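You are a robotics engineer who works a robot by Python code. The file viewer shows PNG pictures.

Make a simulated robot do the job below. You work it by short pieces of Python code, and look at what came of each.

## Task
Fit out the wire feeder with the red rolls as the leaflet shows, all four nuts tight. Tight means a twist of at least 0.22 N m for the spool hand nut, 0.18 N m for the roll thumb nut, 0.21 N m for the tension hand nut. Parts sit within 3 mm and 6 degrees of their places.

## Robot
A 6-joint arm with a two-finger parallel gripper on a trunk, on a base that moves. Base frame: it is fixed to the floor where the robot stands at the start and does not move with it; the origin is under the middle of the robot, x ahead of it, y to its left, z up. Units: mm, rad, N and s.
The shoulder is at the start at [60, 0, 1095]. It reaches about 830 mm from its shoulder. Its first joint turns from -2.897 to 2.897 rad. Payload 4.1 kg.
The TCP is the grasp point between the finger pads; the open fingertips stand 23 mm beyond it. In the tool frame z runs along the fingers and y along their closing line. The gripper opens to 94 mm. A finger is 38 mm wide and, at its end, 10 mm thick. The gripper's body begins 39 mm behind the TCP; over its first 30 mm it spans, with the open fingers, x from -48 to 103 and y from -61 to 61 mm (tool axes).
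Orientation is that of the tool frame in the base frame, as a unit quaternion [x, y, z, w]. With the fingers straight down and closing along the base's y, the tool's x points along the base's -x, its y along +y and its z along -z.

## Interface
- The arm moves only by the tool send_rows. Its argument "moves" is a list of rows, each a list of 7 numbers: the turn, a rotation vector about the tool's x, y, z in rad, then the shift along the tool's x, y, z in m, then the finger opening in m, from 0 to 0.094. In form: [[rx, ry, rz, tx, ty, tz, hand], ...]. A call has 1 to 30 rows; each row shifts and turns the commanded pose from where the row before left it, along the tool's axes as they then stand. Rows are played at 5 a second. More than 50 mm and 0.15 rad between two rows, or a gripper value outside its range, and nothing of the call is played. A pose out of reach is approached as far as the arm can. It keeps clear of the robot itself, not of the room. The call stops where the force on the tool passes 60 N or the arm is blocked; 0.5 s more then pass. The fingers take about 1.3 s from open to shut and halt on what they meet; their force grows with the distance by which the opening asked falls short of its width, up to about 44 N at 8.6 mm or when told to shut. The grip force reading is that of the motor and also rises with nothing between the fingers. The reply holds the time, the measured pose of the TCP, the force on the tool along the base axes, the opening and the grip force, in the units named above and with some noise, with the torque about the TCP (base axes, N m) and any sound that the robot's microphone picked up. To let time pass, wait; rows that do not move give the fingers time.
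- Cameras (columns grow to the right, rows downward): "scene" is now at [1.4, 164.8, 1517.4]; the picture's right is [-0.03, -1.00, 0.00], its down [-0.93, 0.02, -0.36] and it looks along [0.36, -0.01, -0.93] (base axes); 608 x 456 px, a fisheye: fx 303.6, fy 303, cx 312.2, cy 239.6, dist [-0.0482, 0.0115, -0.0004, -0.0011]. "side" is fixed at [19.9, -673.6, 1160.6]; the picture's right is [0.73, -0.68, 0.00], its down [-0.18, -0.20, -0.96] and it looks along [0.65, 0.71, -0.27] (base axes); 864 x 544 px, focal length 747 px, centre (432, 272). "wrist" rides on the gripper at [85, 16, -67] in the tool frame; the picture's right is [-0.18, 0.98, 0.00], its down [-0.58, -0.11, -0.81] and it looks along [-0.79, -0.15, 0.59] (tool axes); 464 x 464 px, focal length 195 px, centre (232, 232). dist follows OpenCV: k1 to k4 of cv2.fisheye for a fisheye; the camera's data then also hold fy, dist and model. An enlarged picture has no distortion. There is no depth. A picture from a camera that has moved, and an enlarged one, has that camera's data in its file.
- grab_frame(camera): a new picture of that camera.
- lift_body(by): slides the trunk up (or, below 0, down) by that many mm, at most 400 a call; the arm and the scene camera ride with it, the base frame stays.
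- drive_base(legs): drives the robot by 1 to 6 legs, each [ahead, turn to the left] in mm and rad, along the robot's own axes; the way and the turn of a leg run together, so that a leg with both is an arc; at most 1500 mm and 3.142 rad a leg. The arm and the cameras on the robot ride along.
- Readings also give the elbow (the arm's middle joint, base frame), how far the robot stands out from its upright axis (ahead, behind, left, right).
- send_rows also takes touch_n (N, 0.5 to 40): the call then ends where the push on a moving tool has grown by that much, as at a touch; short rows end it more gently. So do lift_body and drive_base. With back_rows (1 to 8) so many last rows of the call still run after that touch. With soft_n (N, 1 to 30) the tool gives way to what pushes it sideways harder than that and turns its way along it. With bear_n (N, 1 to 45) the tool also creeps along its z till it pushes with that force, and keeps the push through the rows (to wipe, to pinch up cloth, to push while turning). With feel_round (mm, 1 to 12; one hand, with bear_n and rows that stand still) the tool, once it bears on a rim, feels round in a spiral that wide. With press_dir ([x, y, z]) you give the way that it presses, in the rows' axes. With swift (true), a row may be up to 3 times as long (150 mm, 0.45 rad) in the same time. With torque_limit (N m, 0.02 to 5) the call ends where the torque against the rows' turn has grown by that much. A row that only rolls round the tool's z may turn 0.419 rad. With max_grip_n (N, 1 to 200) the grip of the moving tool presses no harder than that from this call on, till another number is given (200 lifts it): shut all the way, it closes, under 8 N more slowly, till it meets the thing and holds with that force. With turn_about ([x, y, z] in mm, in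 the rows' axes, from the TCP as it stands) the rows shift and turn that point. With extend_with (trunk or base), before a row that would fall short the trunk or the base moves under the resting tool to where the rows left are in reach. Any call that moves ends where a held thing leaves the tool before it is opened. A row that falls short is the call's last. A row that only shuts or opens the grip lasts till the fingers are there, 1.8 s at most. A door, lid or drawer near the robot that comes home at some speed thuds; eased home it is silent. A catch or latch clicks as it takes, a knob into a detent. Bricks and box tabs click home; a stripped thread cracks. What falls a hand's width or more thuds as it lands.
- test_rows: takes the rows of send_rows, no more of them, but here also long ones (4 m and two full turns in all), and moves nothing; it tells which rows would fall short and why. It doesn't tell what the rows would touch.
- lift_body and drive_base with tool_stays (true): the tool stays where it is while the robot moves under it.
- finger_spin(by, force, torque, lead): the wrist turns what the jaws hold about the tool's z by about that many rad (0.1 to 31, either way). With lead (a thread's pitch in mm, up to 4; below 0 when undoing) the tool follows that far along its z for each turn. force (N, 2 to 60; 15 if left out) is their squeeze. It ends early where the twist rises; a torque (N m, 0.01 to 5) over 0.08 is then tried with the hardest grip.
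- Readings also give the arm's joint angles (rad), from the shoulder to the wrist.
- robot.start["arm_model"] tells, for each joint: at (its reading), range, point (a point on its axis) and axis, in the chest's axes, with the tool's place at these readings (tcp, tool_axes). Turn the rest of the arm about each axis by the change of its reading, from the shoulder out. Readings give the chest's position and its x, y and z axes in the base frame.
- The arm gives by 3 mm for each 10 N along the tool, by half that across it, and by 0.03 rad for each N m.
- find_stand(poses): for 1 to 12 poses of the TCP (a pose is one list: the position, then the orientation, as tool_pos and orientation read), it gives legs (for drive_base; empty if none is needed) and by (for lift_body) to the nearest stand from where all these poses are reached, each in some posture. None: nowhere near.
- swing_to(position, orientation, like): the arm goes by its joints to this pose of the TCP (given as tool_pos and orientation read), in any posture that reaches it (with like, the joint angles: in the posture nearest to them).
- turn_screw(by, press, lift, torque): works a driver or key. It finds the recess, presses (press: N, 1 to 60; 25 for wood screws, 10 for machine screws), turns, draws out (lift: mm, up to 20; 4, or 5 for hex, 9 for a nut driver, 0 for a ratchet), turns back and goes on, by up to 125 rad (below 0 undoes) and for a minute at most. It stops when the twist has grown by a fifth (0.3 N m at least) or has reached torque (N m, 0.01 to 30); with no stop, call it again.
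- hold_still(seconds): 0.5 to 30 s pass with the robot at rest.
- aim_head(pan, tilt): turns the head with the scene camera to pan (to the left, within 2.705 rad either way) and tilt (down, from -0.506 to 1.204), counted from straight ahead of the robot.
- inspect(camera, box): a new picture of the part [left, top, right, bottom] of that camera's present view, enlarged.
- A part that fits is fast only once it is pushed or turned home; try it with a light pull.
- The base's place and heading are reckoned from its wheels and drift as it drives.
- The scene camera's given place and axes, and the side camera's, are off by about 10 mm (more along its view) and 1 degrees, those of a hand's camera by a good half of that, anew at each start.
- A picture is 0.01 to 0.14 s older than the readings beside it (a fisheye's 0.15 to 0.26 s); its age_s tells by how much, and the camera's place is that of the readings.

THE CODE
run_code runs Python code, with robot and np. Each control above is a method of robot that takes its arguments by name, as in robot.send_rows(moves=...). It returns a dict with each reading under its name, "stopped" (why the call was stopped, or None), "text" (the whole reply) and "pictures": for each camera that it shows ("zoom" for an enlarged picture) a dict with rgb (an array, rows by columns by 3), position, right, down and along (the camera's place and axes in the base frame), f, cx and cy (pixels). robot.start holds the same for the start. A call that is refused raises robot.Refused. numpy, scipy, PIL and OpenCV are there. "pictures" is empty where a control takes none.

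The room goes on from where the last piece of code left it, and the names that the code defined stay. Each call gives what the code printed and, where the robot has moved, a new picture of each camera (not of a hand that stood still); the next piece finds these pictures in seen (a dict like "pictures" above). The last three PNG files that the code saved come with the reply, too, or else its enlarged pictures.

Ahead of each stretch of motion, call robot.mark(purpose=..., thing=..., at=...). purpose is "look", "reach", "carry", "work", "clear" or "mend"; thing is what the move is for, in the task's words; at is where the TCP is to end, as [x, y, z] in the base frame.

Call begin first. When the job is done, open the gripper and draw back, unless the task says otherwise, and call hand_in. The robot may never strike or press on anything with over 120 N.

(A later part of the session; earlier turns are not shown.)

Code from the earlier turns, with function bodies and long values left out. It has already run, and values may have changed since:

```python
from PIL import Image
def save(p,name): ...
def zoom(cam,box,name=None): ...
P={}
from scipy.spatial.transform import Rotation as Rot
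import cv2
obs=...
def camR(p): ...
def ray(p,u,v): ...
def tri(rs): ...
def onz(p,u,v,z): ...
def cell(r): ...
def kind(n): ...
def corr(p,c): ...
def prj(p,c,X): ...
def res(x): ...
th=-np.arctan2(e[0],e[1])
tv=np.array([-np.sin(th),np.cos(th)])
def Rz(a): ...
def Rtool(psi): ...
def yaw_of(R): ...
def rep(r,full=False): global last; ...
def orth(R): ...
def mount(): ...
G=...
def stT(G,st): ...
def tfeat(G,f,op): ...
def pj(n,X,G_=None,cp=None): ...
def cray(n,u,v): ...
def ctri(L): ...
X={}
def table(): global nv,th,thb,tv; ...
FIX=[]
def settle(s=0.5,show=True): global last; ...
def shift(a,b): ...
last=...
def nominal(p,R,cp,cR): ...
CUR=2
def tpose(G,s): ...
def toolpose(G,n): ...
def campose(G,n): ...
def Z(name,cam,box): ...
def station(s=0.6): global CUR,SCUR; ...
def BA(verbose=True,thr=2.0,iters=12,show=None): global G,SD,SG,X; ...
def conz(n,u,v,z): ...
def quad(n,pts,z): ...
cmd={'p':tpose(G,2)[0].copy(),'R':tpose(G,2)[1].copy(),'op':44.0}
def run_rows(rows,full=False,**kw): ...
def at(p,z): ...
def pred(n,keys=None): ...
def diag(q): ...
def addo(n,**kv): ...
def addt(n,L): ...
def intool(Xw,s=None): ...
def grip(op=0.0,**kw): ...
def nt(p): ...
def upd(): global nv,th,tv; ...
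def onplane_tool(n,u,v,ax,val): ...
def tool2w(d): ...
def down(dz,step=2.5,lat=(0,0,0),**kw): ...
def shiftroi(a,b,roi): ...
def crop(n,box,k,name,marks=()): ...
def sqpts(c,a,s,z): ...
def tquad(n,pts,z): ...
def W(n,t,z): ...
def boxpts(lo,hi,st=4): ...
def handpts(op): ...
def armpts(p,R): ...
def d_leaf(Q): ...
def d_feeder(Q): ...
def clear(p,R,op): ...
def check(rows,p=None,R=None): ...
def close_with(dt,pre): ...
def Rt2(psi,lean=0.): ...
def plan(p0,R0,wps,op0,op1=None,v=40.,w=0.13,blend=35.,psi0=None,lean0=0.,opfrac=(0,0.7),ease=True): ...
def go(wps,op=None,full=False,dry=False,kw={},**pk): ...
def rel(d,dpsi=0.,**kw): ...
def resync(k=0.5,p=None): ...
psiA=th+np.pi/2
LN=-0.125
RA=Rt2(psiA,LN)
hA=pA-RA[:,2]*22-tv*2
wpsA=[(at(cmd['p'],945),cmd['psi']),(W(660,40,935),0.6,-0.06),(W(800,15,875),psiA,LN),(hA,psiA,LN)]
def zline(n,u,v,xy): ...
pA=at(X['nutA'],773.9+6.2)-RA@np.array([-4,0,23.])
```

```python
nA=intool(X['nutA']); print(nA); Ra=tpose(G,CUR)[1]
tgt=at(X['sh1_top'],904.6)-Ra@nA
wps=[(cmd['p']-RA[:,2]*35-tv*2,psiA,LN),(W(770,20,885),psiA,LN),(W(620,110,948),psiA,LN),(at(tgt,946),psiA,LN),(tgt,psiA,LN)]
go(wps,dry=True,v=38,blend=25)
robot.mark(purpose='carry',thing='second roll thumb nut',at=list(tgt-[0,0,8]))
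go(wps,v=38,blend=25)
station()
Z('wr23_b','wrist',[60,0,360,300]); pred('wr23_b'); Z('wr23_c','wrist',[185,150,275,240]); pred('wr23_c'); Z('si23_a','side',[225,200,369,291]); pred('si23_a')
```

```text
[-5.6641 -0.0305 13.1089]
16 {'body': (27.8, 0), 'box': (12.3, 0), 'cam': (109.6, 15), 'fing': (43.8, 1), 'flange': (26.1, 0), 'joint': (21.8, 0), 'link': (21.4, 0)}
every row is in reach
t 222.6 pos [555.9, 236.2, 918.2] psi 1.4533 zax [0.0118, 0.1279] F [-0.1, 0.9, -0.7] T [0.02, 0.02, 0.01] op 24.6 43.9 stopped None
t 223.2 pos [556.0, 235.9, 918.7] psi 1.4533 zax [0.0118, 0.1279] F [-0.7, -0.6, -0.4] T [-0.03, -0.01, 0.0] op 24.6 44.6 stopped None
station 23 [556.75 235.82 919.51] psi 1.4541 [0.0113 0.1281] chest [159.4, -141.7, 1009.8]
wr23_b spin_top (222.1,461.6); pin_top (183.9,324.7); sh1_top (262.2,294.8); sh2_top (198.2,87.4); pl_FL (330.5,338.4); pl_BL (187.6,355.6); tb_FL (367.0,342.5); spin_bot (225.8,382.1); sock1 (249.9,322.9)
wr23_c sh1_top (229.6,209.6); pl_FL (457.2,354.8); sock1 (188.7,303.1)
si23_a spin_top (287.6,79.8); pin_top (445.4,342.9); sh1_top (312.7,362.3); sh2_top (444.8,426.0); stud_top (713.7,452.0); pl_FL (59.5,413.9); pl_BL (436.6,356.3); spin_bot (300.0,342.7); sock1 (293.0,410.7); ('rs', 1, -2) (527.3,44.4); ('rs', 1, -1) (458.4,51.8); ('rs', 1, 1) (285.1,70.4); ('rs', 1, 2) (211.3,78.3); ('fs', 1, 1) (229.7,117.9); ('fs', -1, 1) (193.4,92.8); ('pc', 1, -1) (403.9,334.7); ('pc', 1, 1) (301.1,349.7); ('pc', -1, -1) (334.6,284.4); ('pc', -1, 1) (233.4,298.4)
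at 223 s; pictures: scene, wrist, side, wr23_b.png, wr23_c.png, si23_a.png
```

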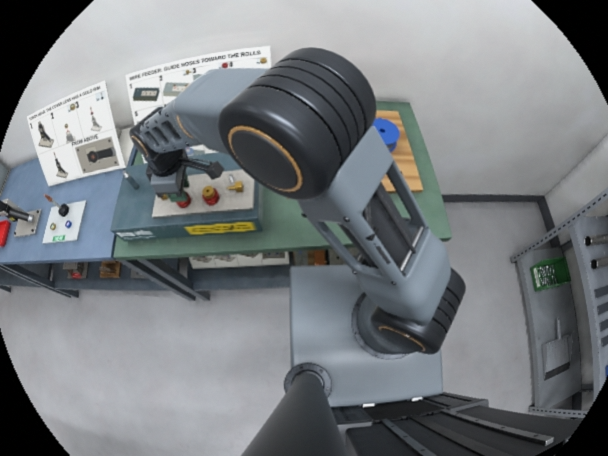

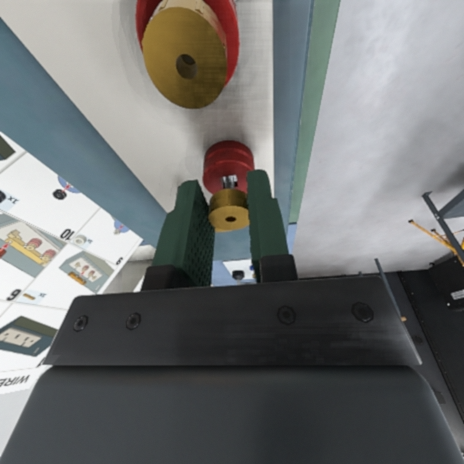

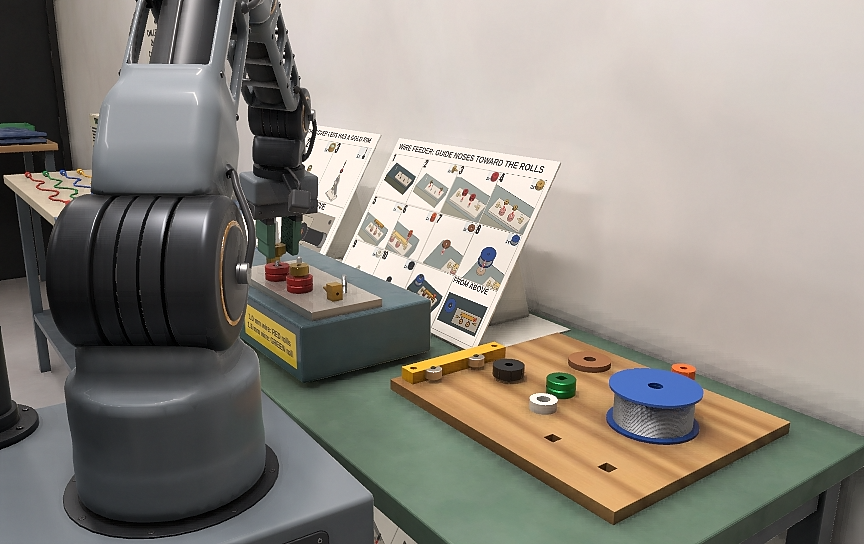

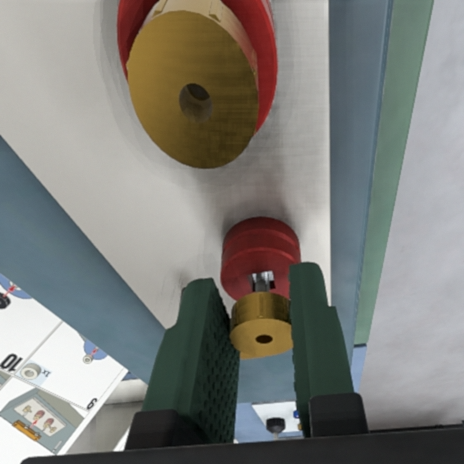

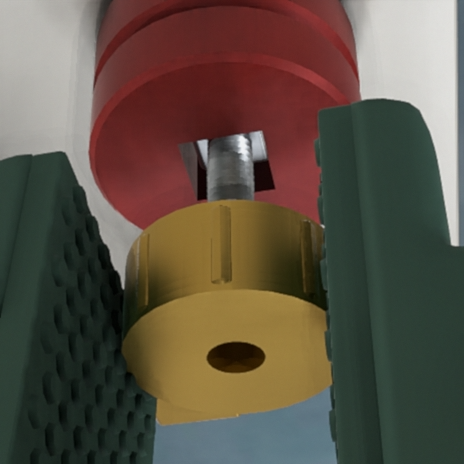

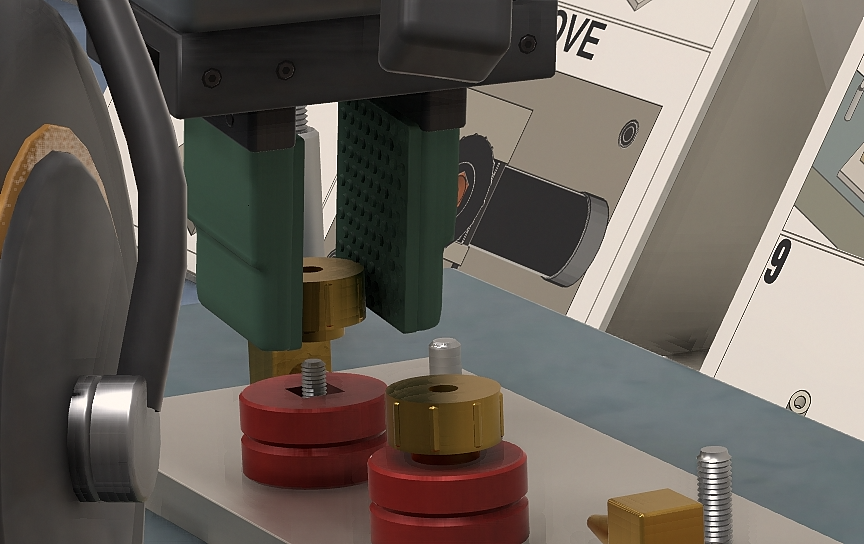

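```python
addt('si23_a',[(('rs',1,2),211.5,77.5),(('rs',1,1),285.5,70),(('rs',1,-2),527.5,43.5)])
obs['nut2']=[('si21_b',353.5,239.5),('si23_a',443.5,388.5),('wr23_b',195.3,103)]
X['nut2']=at(X['sh2_top'],892.9); FIX[:]=[('nut2',0,X['sh2_top'][0],0.25),('nut2',1,X['sh2_top'][1],0.25)]
BA(show=['T23'],thr=2.5); upd(); print(X['nut2'],X['sh2_top'])
x_,e_=ctri([('wr23_c',236.3,357),('si23_a',312.3,269)]); print('nut hole',intool(x_),e_,'offset to stud',X['sh1_top']-x_)
p,R=tpose(G,CUR); print('by the grip measure',X['sh1_top']-(p+R@nA))
Z('sc23_a','scene',[140,150,220,230]); pred('sc23_a',['sh1_top','nut2','pl_FL'])
```

```text
it 4 rms 0.6051408124393123 262
T23 [0.308, 0.3297, 0.0659, -0.0, -0.0002, 0.0001] +- [0.2357, 0.27, 0.2486, 0.0012, 0.0011, 0.0012]
cam in tool [ 80.53  18.29 -60.74]
('bd_FL', 'sc_b1') [2.1, -0.2] 3.3
th -0.1213 tool [557.06 236.15 919.58] psi 1.4541 zax [0.0115 0.1281] cmd [557.49 237.13 916.88] 1.4495
[549.9484 174.6892 892.9455] [549.997  174.725  884.1358]
nut hole [-4.4877  0.004  12.4445] [np.float64(0.353569058919308), np.float64(0.35356905891957)] offset to stud [  0.6198   2.2115 -23.7007]
by the grip measure [  0.4417   0.9717 -23.193 ]
sc23_a sh1_top (343.5,365.8); nut2 (525.8,342.7); pl_FL (139.3,486.9); ('rs', 1, -2) (374.2,134.7); ('rs', 1, -1) (368.7,178.2); ('rs', 1, 1) (354.8,288.4); ('rs', 1, 2) (348.8,335.7); ('fs', 1, 1) (314.6,329.7); ('fs', -1, 1) (249.6,329.0); ('pc', 1, -1) (400.8,317.5); ('pc', 1, 1) (393.8,379.6); ('pc', -1, -1) (292.6,316.2); ('pc', -1, 1) (283.7,378.8)
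at 223 s; pictures: sc23_a.png
```

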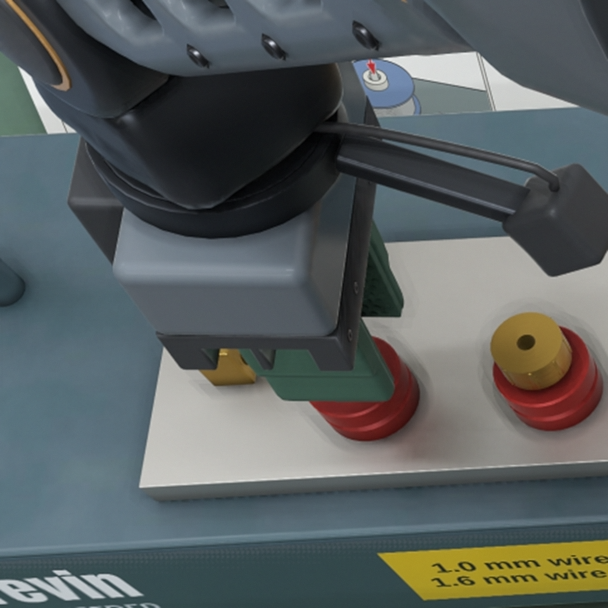

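```python
def circ(c,r,n=36,R=np.eye(3)): 
    a=np.linspace(0,2*np.pi,n,endpoint=False); return c+r*(np.c_[np.cos(a),np.sin(a),0*a]@R.T)
def dots(n,box,k,name,pts):
    im=Image.fromarray(np.asarray(P[n]['rgb']).astype(np.uint8)).crop(box); a=np.array(im.resize((im.width*k,im.height*k),Image.BICUBIC))
    a=(255*(a/255.)**0.7).astype(np.uint8)
    for u,v in pj(n,np.array(pts)): cv2.circle(a,(int(round((u-box[0])*k-.5)),int(round((v-box[1])*k-.5))),1,(0,255,0),-1)
    Image.fromarray(a).save(name)
c=p+R@nA; pts=np.vstack([circ(c,13),circ(c,3.3,16),circ(c-[0,0,13],13),circ(X['sh1_top']-[0,0,1],3,12),circ(X['nut2'],13)])
dots('si23_a',(280,240,400,380),6,'a.png',pts); dots('wr23_c',(100,110,350,430),3,'b.png',pts)
```

```text
at 223 s; pictures: a.png, b.png
```

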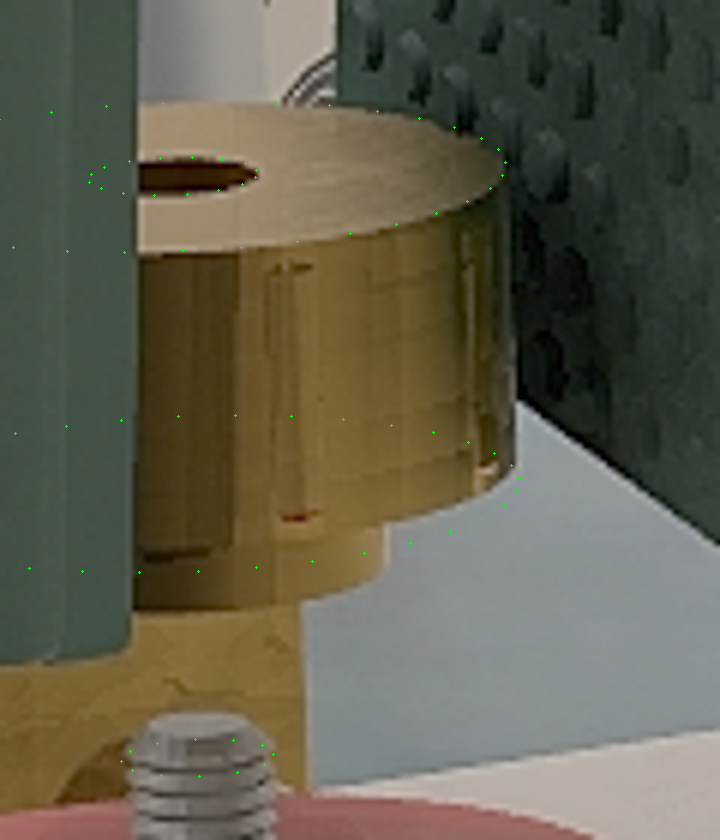

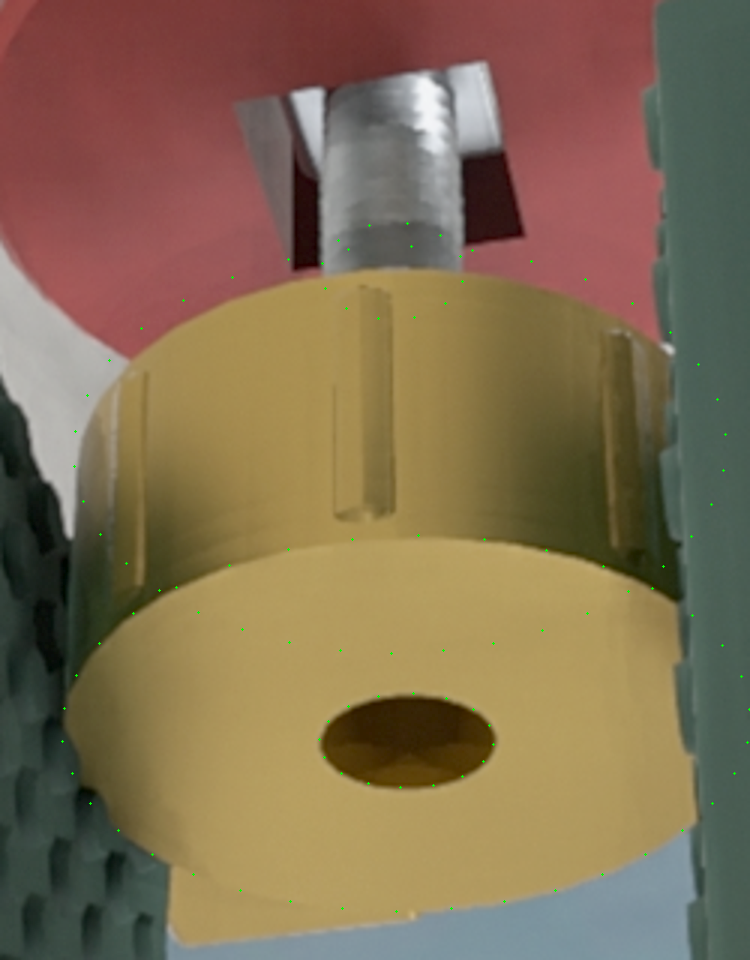

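```python
down(4.5,step=2.3,lat=(0.42,0.9,0))
r=down(12,step=1,touch_n=4)
station(); Z('si24_a','side',[225,200,369,291]); pred('si24_a'); Z('wr24_c','wrist',[185,150,275,240])
p,R=tpose(G,CUR); print(p+R@nA)
```

```text
t 223.9 pos [557.0, 237.0, 915.3] psi 1.4533 zax [0.0118, 0.1279] F [-0.6, 0.6, 0.6] T [-0.02, 0.02, 0.0] op 24.6 44.4 stopped None
t 226.2 pos [556.3, 237.3, 909.1] psi 1.4533 zax [0.0118, 0.1279] F [-0.4, -0.2, 1.3] T [0.0, -0.01, 0.0] op 24.6 43.5 stopped stopped in row 9: the force on the tool changed by as much as was asked; the commanded pose now lies on the row's line, as far along as the tool got
time: 226.2
tool_pos: [556.3, 237.3, 909.1]
orientation: [-0.663, 0.746, 0.044, 0.047]
wrist_force: [-0.4, -0.2, 1.3]
ft_torque: [0.0, -0.01, 0.0]
opening: 24.6
grip_force: 43.5
joint angles: [-0.986, 0.576, 0.0, 1.616, 0.105, 0.848, -0.691]
elbow: [356.4, -2.2, 1252.3]
joints allow a turn about the tool's z of: [3.665, -2.269]
trunk travel left (down, up): [-440.0, 150.0]
robot x, y, heading: [161.8, -142.2, -0.158]
stands out: [388.0, 258.0, 478.0, 268.0]
chest position: [159.4, -141.7, 1009.7]
chest axes: [[0.9875, -0.1574, 0.0], [0.1574, 0.9875, -0.0001], [0.0, 0.0001, 1.0]]
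head pan, tilt: [-0.024, 1.201]
stopped in row 9: the force on the tool changed by as much as was asked; the commanded pose now lies on the row's line, as far along as the tool got
t 226.8 pos [556.3, 237.3, 909.1] psi 1.4533 zax [0.0118, 0.1279] F [-0.7, -0.7, -0.1] T [0.01, 0.0, -0.02] op 24.6 43.8 stopped None
station 24 [557.43 237.11 909.74] psi 1.4545 [0.0111 0.1277] chest [159.4, -141.8, 1009.8]
si24_a spin_top (287.6,79.8); pin_top (445.4,342.9); sh1_top (312.7,362.3); sh2_top (444.8,426.0); stud_top (713.7,452.0); pl_FL (59.5,413.9); pl_BL (436.6,356.3); spin_bot (300.0,342.7); sock1 (293.0,410.7); nut2 (443.3,388.7); ('rs', 1, -2) (527.9,84.3); ('rs', 1, -1) (459.3,92.0); ('rs', 1, 1) (286.6,111.5); ('rs', 1, 2) (213.2,119.8); ('fs', 1, 1) (231.4,158.3); ('fs', -1, 1) (195.2,132.8); ('pc', 1, -1) (405.0,372.9); ('pc', 1, 1) (302.6,388.5); ('pc', -1, -1) (335.8,322.0); ('pc', -1, 1) (235.1,336.4)
[558.2617 244.3616 897.4663]
at 227 s; pictures: scene, wrist, side, si24_a.png, wr24_c.png
```

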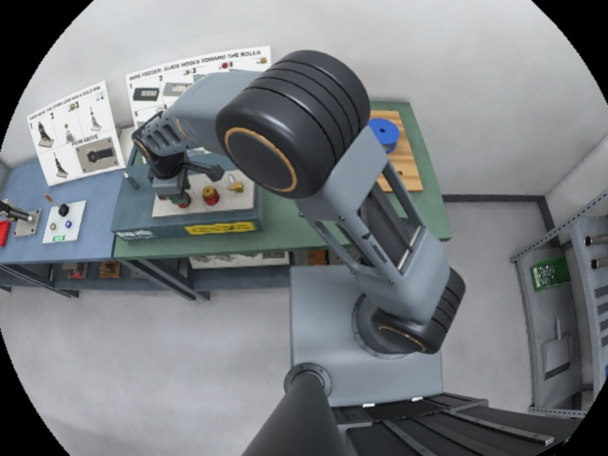

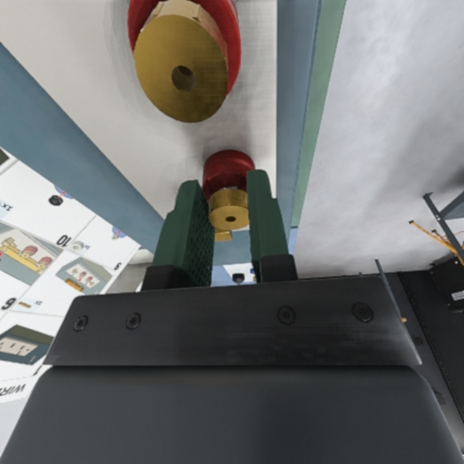

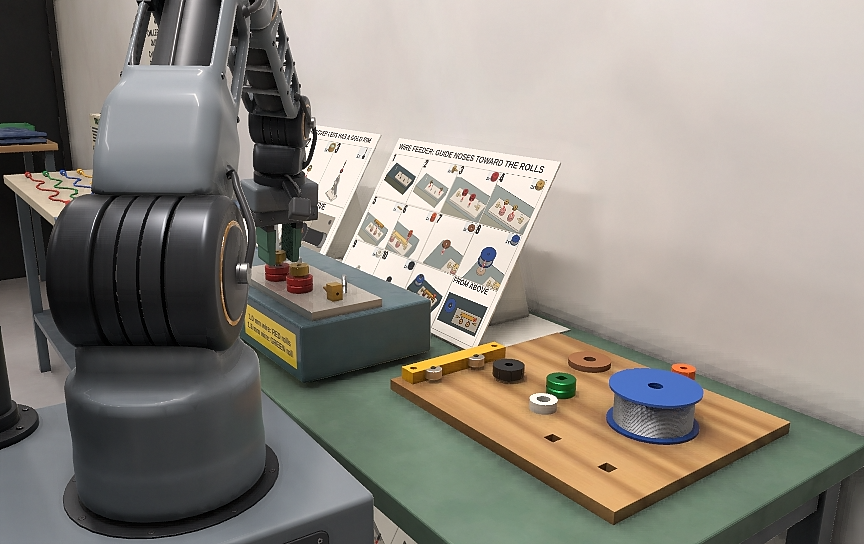

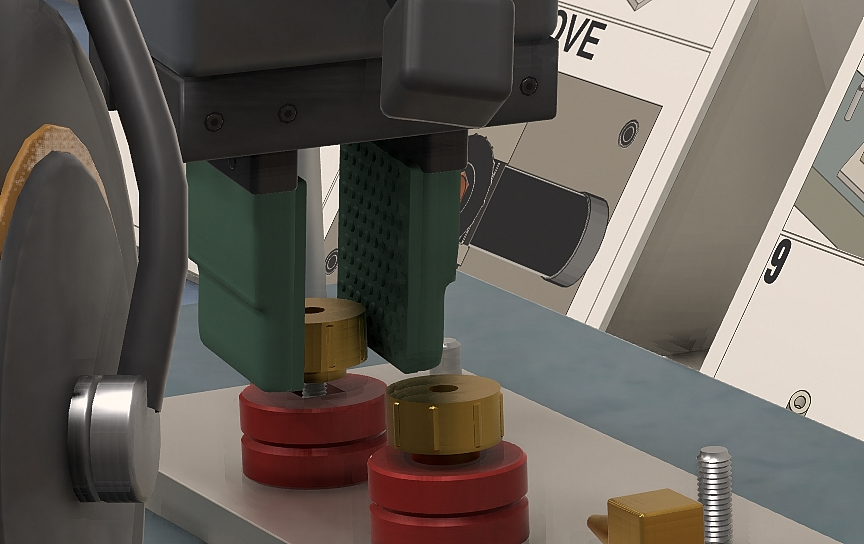

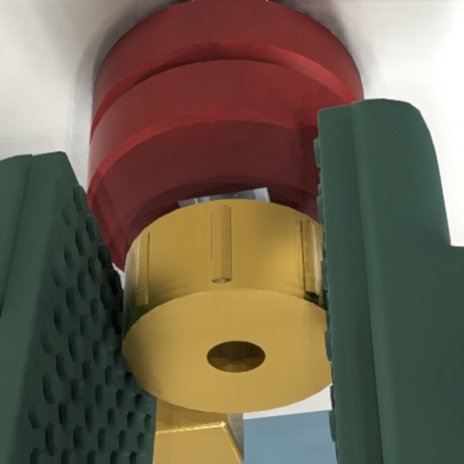

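```python
p,R=tpose(G,CUR); cmd.update(p=p-[0,0,0.3],R=R,psi=yaw_of(R),lean=-0.128)
robot.mark(purpose='work',thing='second roll thumb nut',at=list(at(X['sh1_top'],905)))
grip(34)
go([(at(X['sh1_top'],909.3),cmd['psi'],0.)],v=10,w=0.06)
station(); Z('si25_a','side',[225,200,369,291]); pred('si25_a'); Z('wr25_c','wrist',[185,150,275,240]); print(pj('wr25_c',at(X['sh1_top'],897.1)))
```

```text
t 227.5 pos [556.2, 237.5, 909.0] psi 1.4533 zax [0.0118, 0.1279] F [-0.1, 0.2, -1.2] T [-0.02, 0.01, 0.01] op 33.4 0.2 stopped None
t 228.9 pos [557.8, 243.8, 909.7] psi 1.4548 zax [-0.004, 0.0045] F [-0.6, 0.4, -0.1] T [0.02, 0.0, -0.01] op 33.4 0.1 stopped None
t 229.5 pos [557.8, 243.8, 909.5] psi 1.4548 zax [-0.004, 0.0045] F [0.2, 0.3, 0.1] T [0.01, -0.02, 0.01] op 33.4 0.0 stopped None
station 25 [558.22 244.33 909.39] psi 1.4535 [-0.0046  0.0047] chest [159.4, -141.7, 1009.8]
si25_a spin_top (287.6,79.8); pin_top (445.4,342.9); sh1_top (312.7,362.3); sh2_top (444.8,426.0); stud_top (713.7,452.0); pl_FL (59.5,413.9); pl_BL (436.6,356.3); spin_bot (300.0,342.7); sock1 (293.0,410.7); nut2 (443.3,388.7); ('rs', 1, -2) (501.6,62.0); ('rs', 1, -1) (433.3,69.4); ('rs', 1, 1) (261.5,87.9); ('rs', 1, 2) (188.4,95.7); ('fs', 1, 1) (192.9,147.0); ('fs', -1, 1) (157.7,132.1); ('pc', 1, -1) (413.1,359.6); ('pc', 1, 1) (276.6,379.9); ('pc', -1, -1) (344.4,327.4); ('pc', -1, 1) (210.3,346.5)
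[223.7683 330.4792]
at 230 s; pictures: scene, wrist, side, si25_a.png, wr25_c.png
```

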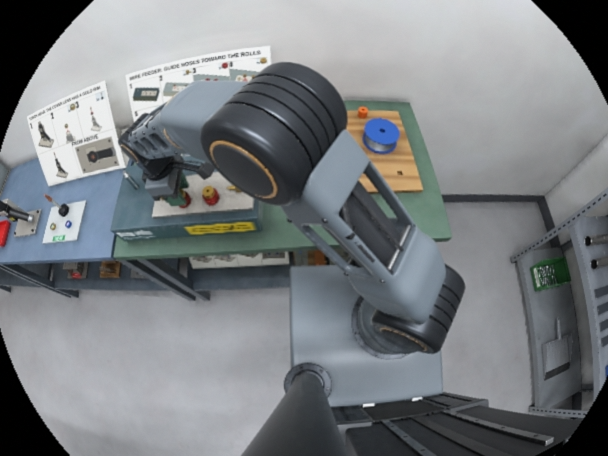

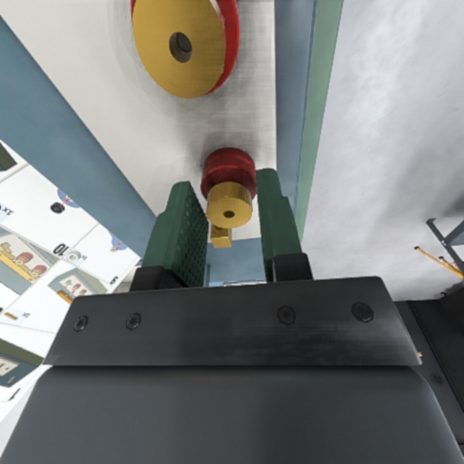

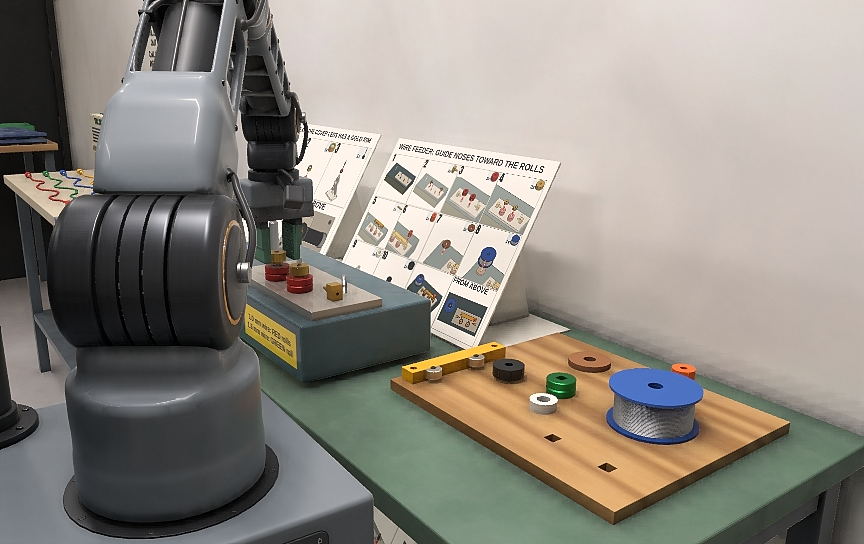

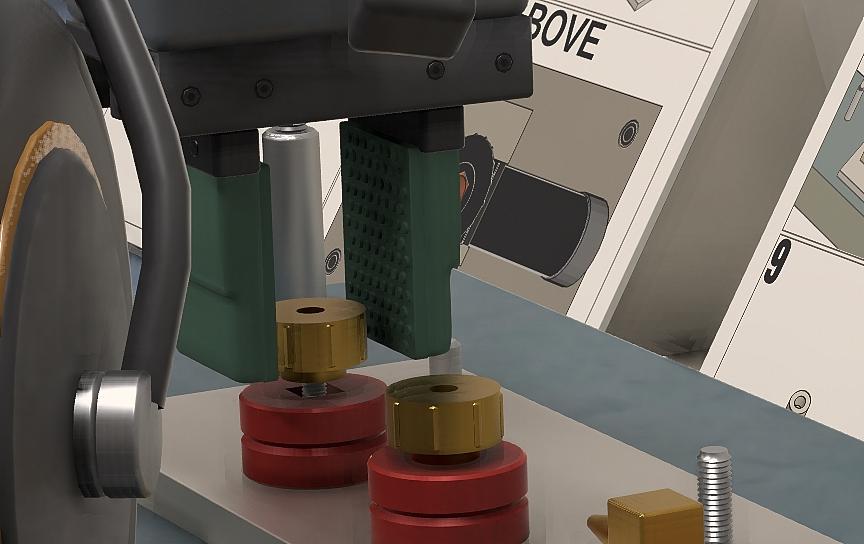

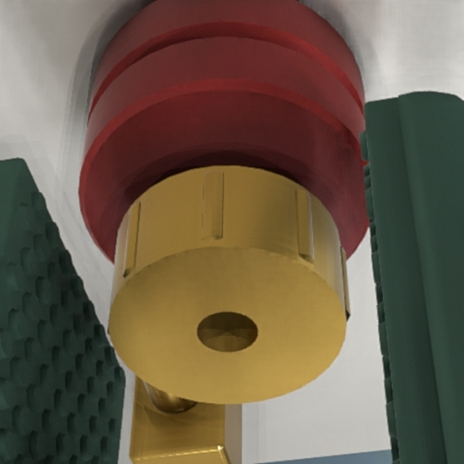

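```python
r=robot.finger_spin(by=31,force=15,torque=0.26,lead=1.0); rep(r); print(r['text'].split('head pan')[-1])
station(); Z('si26_a','side',[225,200,369,291]); Z('wr26_c','wrist',[185,150,275,240])
```

```text
t 291.7 pos [557.1, 244.1, 903.9] psi -1.7081 zax [0.0085, -0.0006] F [-0.2, -1.3, -0.6] T [0.0, 0.03, 0.02] op 39.2 0.1 stopped None
, tilt: [-0.024, 1.201]
fingers rolled: 18.85
strokes: 7
t 292.3 pos [557.1, 244.1, 903.9] psi -1.7081 zax [0.0085, -0.0006] F [0.3, -0.8, -0.5] T [-0.03, 0.0, -0.01] op 39.2 0.0 stopped None
station 26 [557.6  243.57 904.8 ] psi -1.7076 [0.0082 0.0008] chest [159.4, -141.7, 1009.8]
at 292 s; pictures: scene, wrist, side, si26_a.png, wr26_c.png
```

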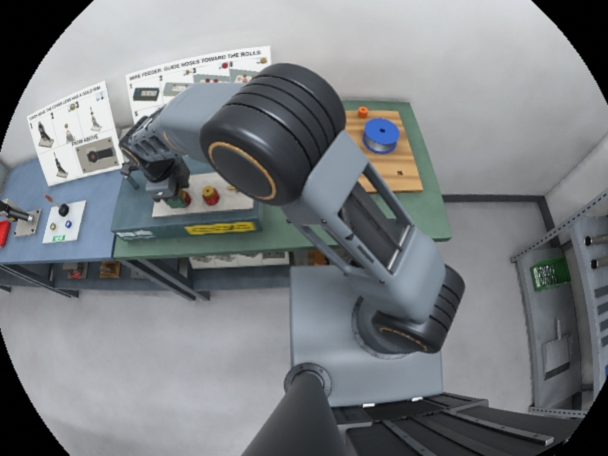

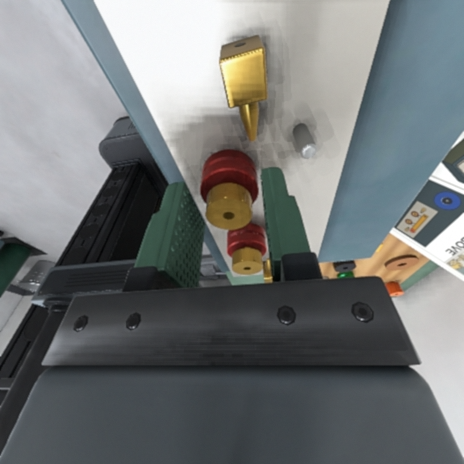

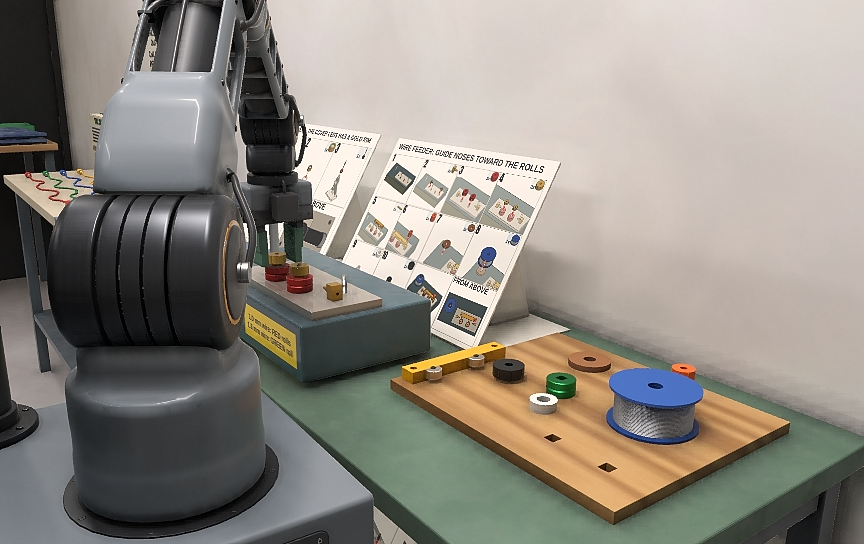

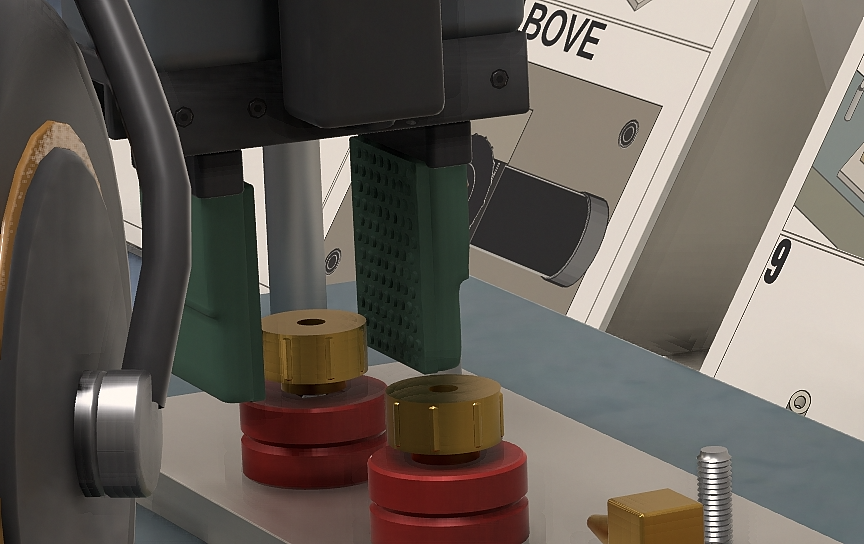

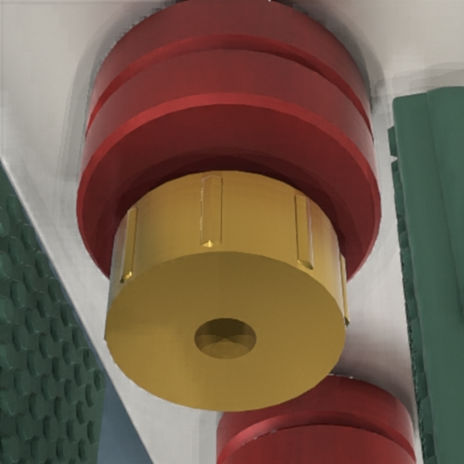

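```python
r=robot.finger_spin(by=16,force=15,torque=0.26,lead=1.0); rep(r); print(r['text'].split('head pan')[-1])
station(); Z('si27_a','side',[225,200,369,291]); Z('wr27_c','wrist',[185,150,275,240])
```

```text
t 339.2 pos [557.6, 244.4, 902.4] psi 0.0560 zax [0.0159, 0.0024] F [-0.7, -0.1, -0.5] T [-0.03, -0.01, 0.01] op 39.3 0.1 stopped the twist at the wrist rose to the torque asked for
time: 339.2
tool_pos: [557.6, 244.4, 902.4]
orientation: [-0.028, 1.0, 0.001, 0.008]
wrist_force: [-0.7, -0.1, -0.5]
mean force: [-0.01, -0.04, 0.05]
ft_torque: [-0.03, -0.01, 0.01]
opening: 39.3
grip_force: 0.1
joint angles: [-1.026, 0.648, 0.0, 1.511, -0.014, 0.969, 0.819]
elbow: [361.3, 12.8, 1237.3]
trunk travel left (down, up): [-440.0, 150.0]
robot x, y, heading: [161.8, -142.2, -0.157]
stands out: [381.0, 258.0, 497.0, 268.0]
chest position: [159.4, -141.7, 1009.8]
chest axes: [[0.9876, -0.1573, 0.0], [0.1573, 0.9876, -0.0002], [0.0, 0.0002, 1.0]]
head pan, tilt: [-0.024, 1.201]
fingers rolled: 7.61
strokes: 5
stopped: the twist at the wrist rose to the torque asked for
, tilt: [-0.024, 1.201]
fingers rolled: 7.61
strokes: 5
stopped: the twist at the wrist rose to the torque asked for
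t 339.8 pos [557.6, 244.4, 902.4] psi 0.0560 zax [0.0159, 0.0024] F [-0.6, -0.4, -1.1] T [0.02, 0.01, 0.0] op 39.3 0.0 stopped None
station 27 [557.74 243.96 902.47] psi 0.0564 [0.0168 0.0017] chest [159.4, -141.7, 1009.8]
at 340 s; pictures: scene, wrist, side, si27_a.png, wr27_c.png
```

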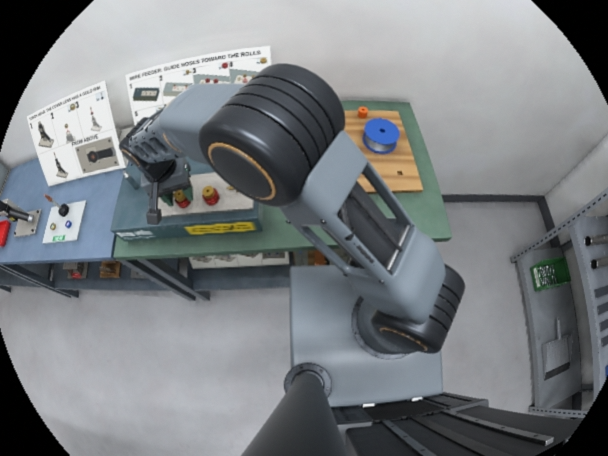

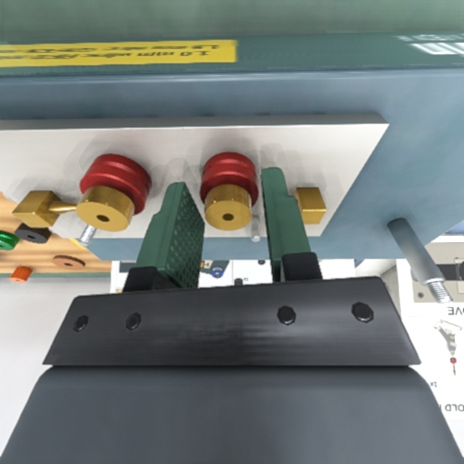

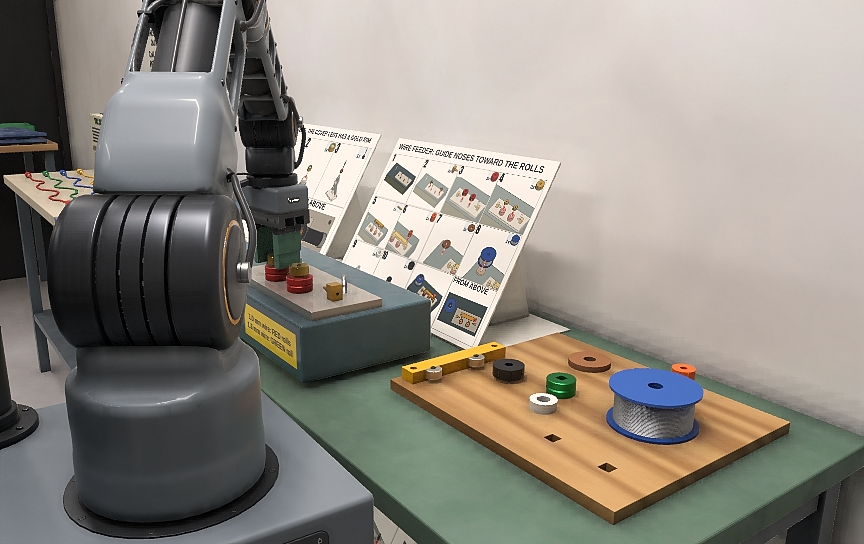

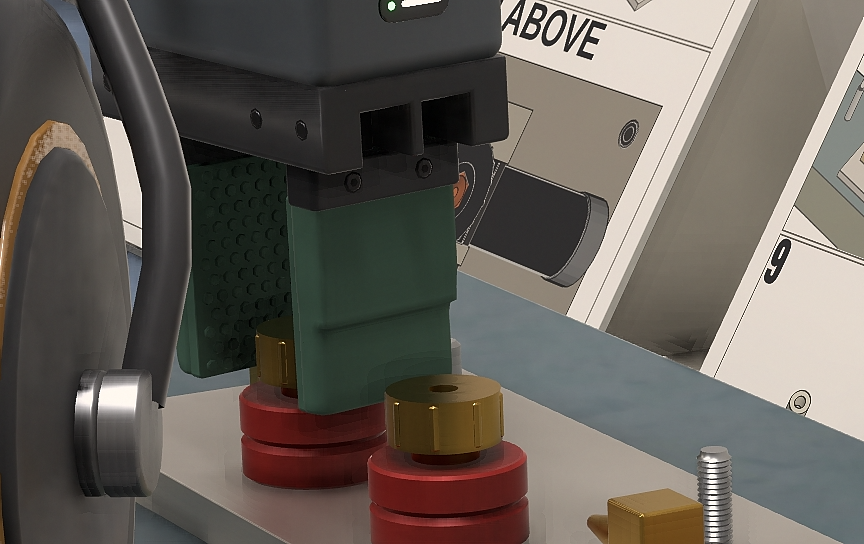

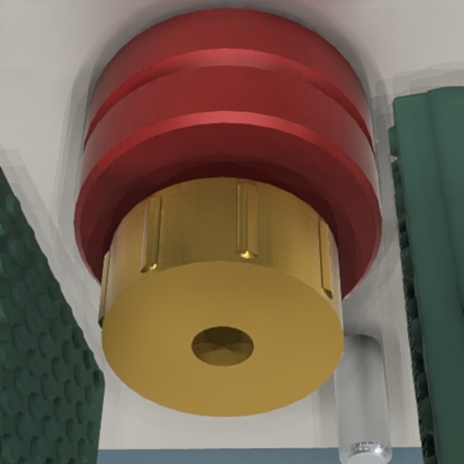

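```python
Z('wr27_s','wrist',[364,205,464,315]); pred('wr27_s'); Z('wr27_b','wrist',[60,100,410,270]); pred('wr27_b')
e=X['arm_h2']-X['arm_h1']; thA=np.arctan2(e[1],e[0]); ua=e/np.linalg.norm(e); va=np.array([-ua[1],ua[0],0]); print('arm angle',thA,np.linalg.norm(e),np.linalg.norm((X['stud_top']-X['pin_top'])[:2]))
def arm_c(q): q=q-X['arm_h1']; return np.array([q@ua,q@va,q[2]]).round(2)
print('corners',[arm_c(conz('si_b1',u,v,X['arm_h1'][2])) for u,v in [(102.5,220),(168.5,258),(723,100),(656,70)]])
print('hex',arm_c(ctri([('si_b1',290,222),('sc2_b1',155,473.5)])[0]),arm_c(ctri([('si_b1',545.5,150.5),('sc2_b1',146,338.5)])[0]))
print('idler rims',[arm_c(conz('sc2_b1',u,v,X['arm_h1'][2]-1.5)) for u,v in [(180.5,475),(171,341.5)]], 'hole',[arm_c(conz('si_b1',u,v,X['arm_h1'][2])) for u,v in [(151.5,228),(195,228)]])
resync(1.0); pk=at(X['arm_h1']+ua*55.2,801)
wps=[(at(cmd['p'],945),cmd['psi']),(W(620,85,925),thA),(at(pk,880),thA),(at(pk,826),thA)]
go(wps,op=40,dry=True,v=38,blend=30);
```

```text
wr27_s spin_top (387.7,410.8); spin_bot (182.5,77.8)
wr27_b pin_top (261.4,304.7); sh1_top (224.8,260.4); sh2_top (66.6,262.4); stud_top (32.0,310.8); pl_FL (437.6,153.0); pl_BL (344.9,300.8); pl_BR (5.0,303.4); arm_h2 (34.7,313.9); redB (44.1,333.1); nutA (71.3,345.3); brown (11.8,338.1); bd_BL (99.8,347.2); spin_bot (447.1,282.9); lf_BR (68.6,301.7); sock1 (325.3,246.1); lf_BRc (66.3,299.0); nut2 (58.9,277.9)
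arm angle -0.10982050663784687 134.99677778587062 135.72780362902756
corners [array([-9.58, 11.98,  0.  ]), array([ -9.96, -12.61,   0.  ]), array([144.96, -11.6 ,   0.  ]), array([145.25,  11.67,   0.  ])]
hex [ 19.61 -14.7    1.44] [ 89.38 -14.84   1.41]
idler rims [array([ 19.77, -25.38,  -1.5 ]), array([ 88.88, -25.6 ,  -1.5 ])] hole [array([-3.66,  2.45,  0.  ]), array([ 3.79, -2.84,  0.  ])]
13 {'body': (32.0, 12), 'box': (59.4, 12), 'cam': (52.2, 12), 'fing': (39.1, 0), 'flange': (80.3, 12), 'joint': (119.8, 12), 'link': (88.7, 12)}
every row is in reach
at 340 s; pictures: scene, wrist, side, wr27_s.png, wr27_b.png
```

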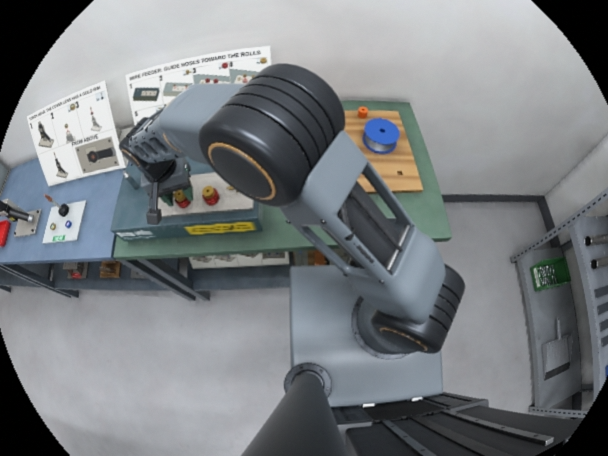

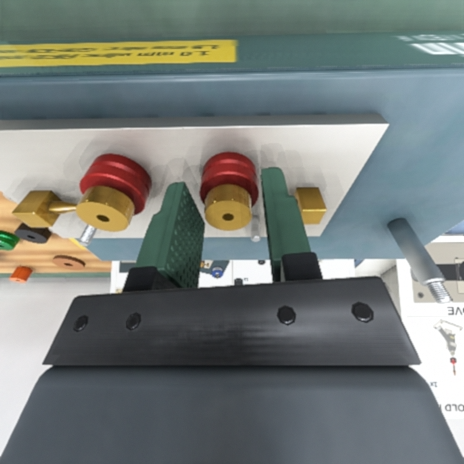

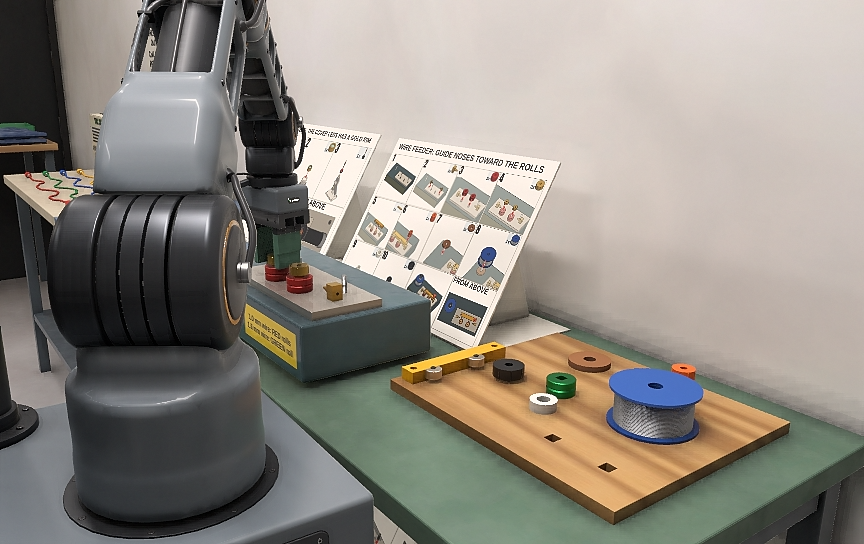

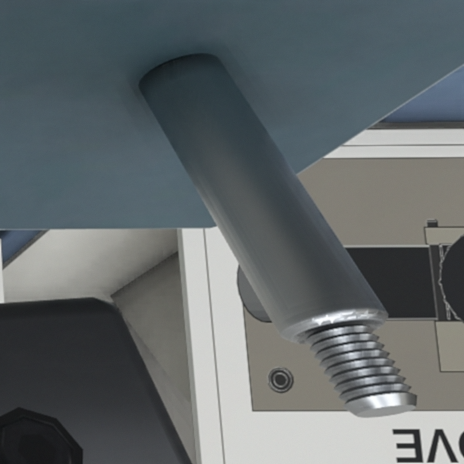

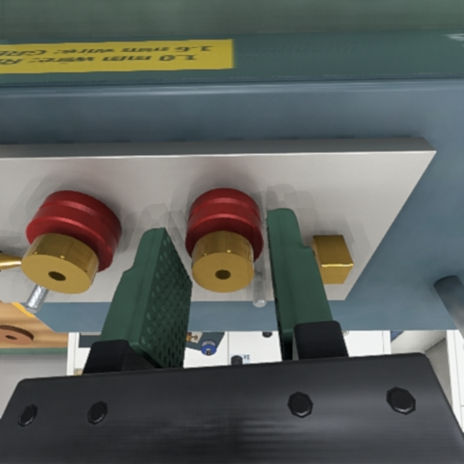

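```python
addo('wr27_s',spin_top=(385,410.5)); addo('wr27_b',pl_FL=(436.5,151),pl_BL=(344.5,299.5),nut2=(57,276.5),pin_top=(259.5,303.5))
addt('si27_a',[(('rs',1,-1),257,118.5),(('rs',1,-2),301.5,130),(('led',),392,6),(('fs',1,-1),353,181.5),(('fs',-1,-1),424,167)])
pk=at(X['arm_h1']+ua*54.6,801); wps[-2:]=[(at(pk,880),thA),(at(pk,824),thA)]
robot.mark(purpose='reach',thing='pressure arm',at=list(pk))
go(wps,op=40,v=38,blend=30)
station()
Z('wr28_b','wrist',[90,0,370,280]); pred('wr28_b'); Z('si28_a','side',[385,250,565,410]); pred('si28_a'); Z('si28_b','side',[240,225,384,316])
```

```text
t 342.9 pos [645.0, -20.7, 822.7] psi -0.1080 zax [0.006, -0.0003] F [0.1, -0.8, 0.8] T [0.02, 0.03, -0.01] op 39.3 0.0 stopped None
t 343.5 pos [645.2, -20.8, 822.9] psi -0.1080 zax [0.006, -0.0003] F [0.1, 0.3, 0.5] T [-0.01, 0.01, 0.02] op 39.3 0.2 stopped None
station 28 [646.31 -20.42 823.3 ] psi -0.1081 [0.0051 0.0006] chest [159.4, -141.8, 1009.8]
wr28_b arm_h1 (181.5,137.8); arm_h2 (258.2,416.9); redB (246.7,457.6); black (125.7,400.9); green (29.1,433.9); lf_BR (325.6,383.4); lf_BRc (325.3,376.9)
si28_a pl_BR (115.9,164.9); arm_h1 (223.2,401.5); arm_h2 (498.3,325.5); redA (460.2,481.7); redB (607.1,302.6); nutA (676.3,279.7); black (547.3,389.4); green (726.6,435.0); white (665.0,506.9); brown (822.1,370.6); bd_FL (144.3,440.2); bd_BL (711.9,280.6); lf_BR (427.7,335.3); lf_BRc (417.7,339.5); ('rs', 1, -2) (354.9,204.4); ('rs', 1, -1) (324.3,191.7); ('rs', 1, 1) (253.7,162.3); ('rs', 1, 2) (226.1,150.8); ('fs', 1, -1) (381.8,233.6); ('fs', -1, -1) (424.3,223.0); ('pc', 1, -1) (336.5,370.1); ('pc', 1, 1) (270.6,337.1); ('pc', -1, -1) (414.6,348.0); ('pc', -1, 1) (347.7,316.4); ('led',) (415.6,128.8)
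at 343 s; pictures: scene, wrist, side, wr28_b.png, si28_a.png, si28_b.png
```

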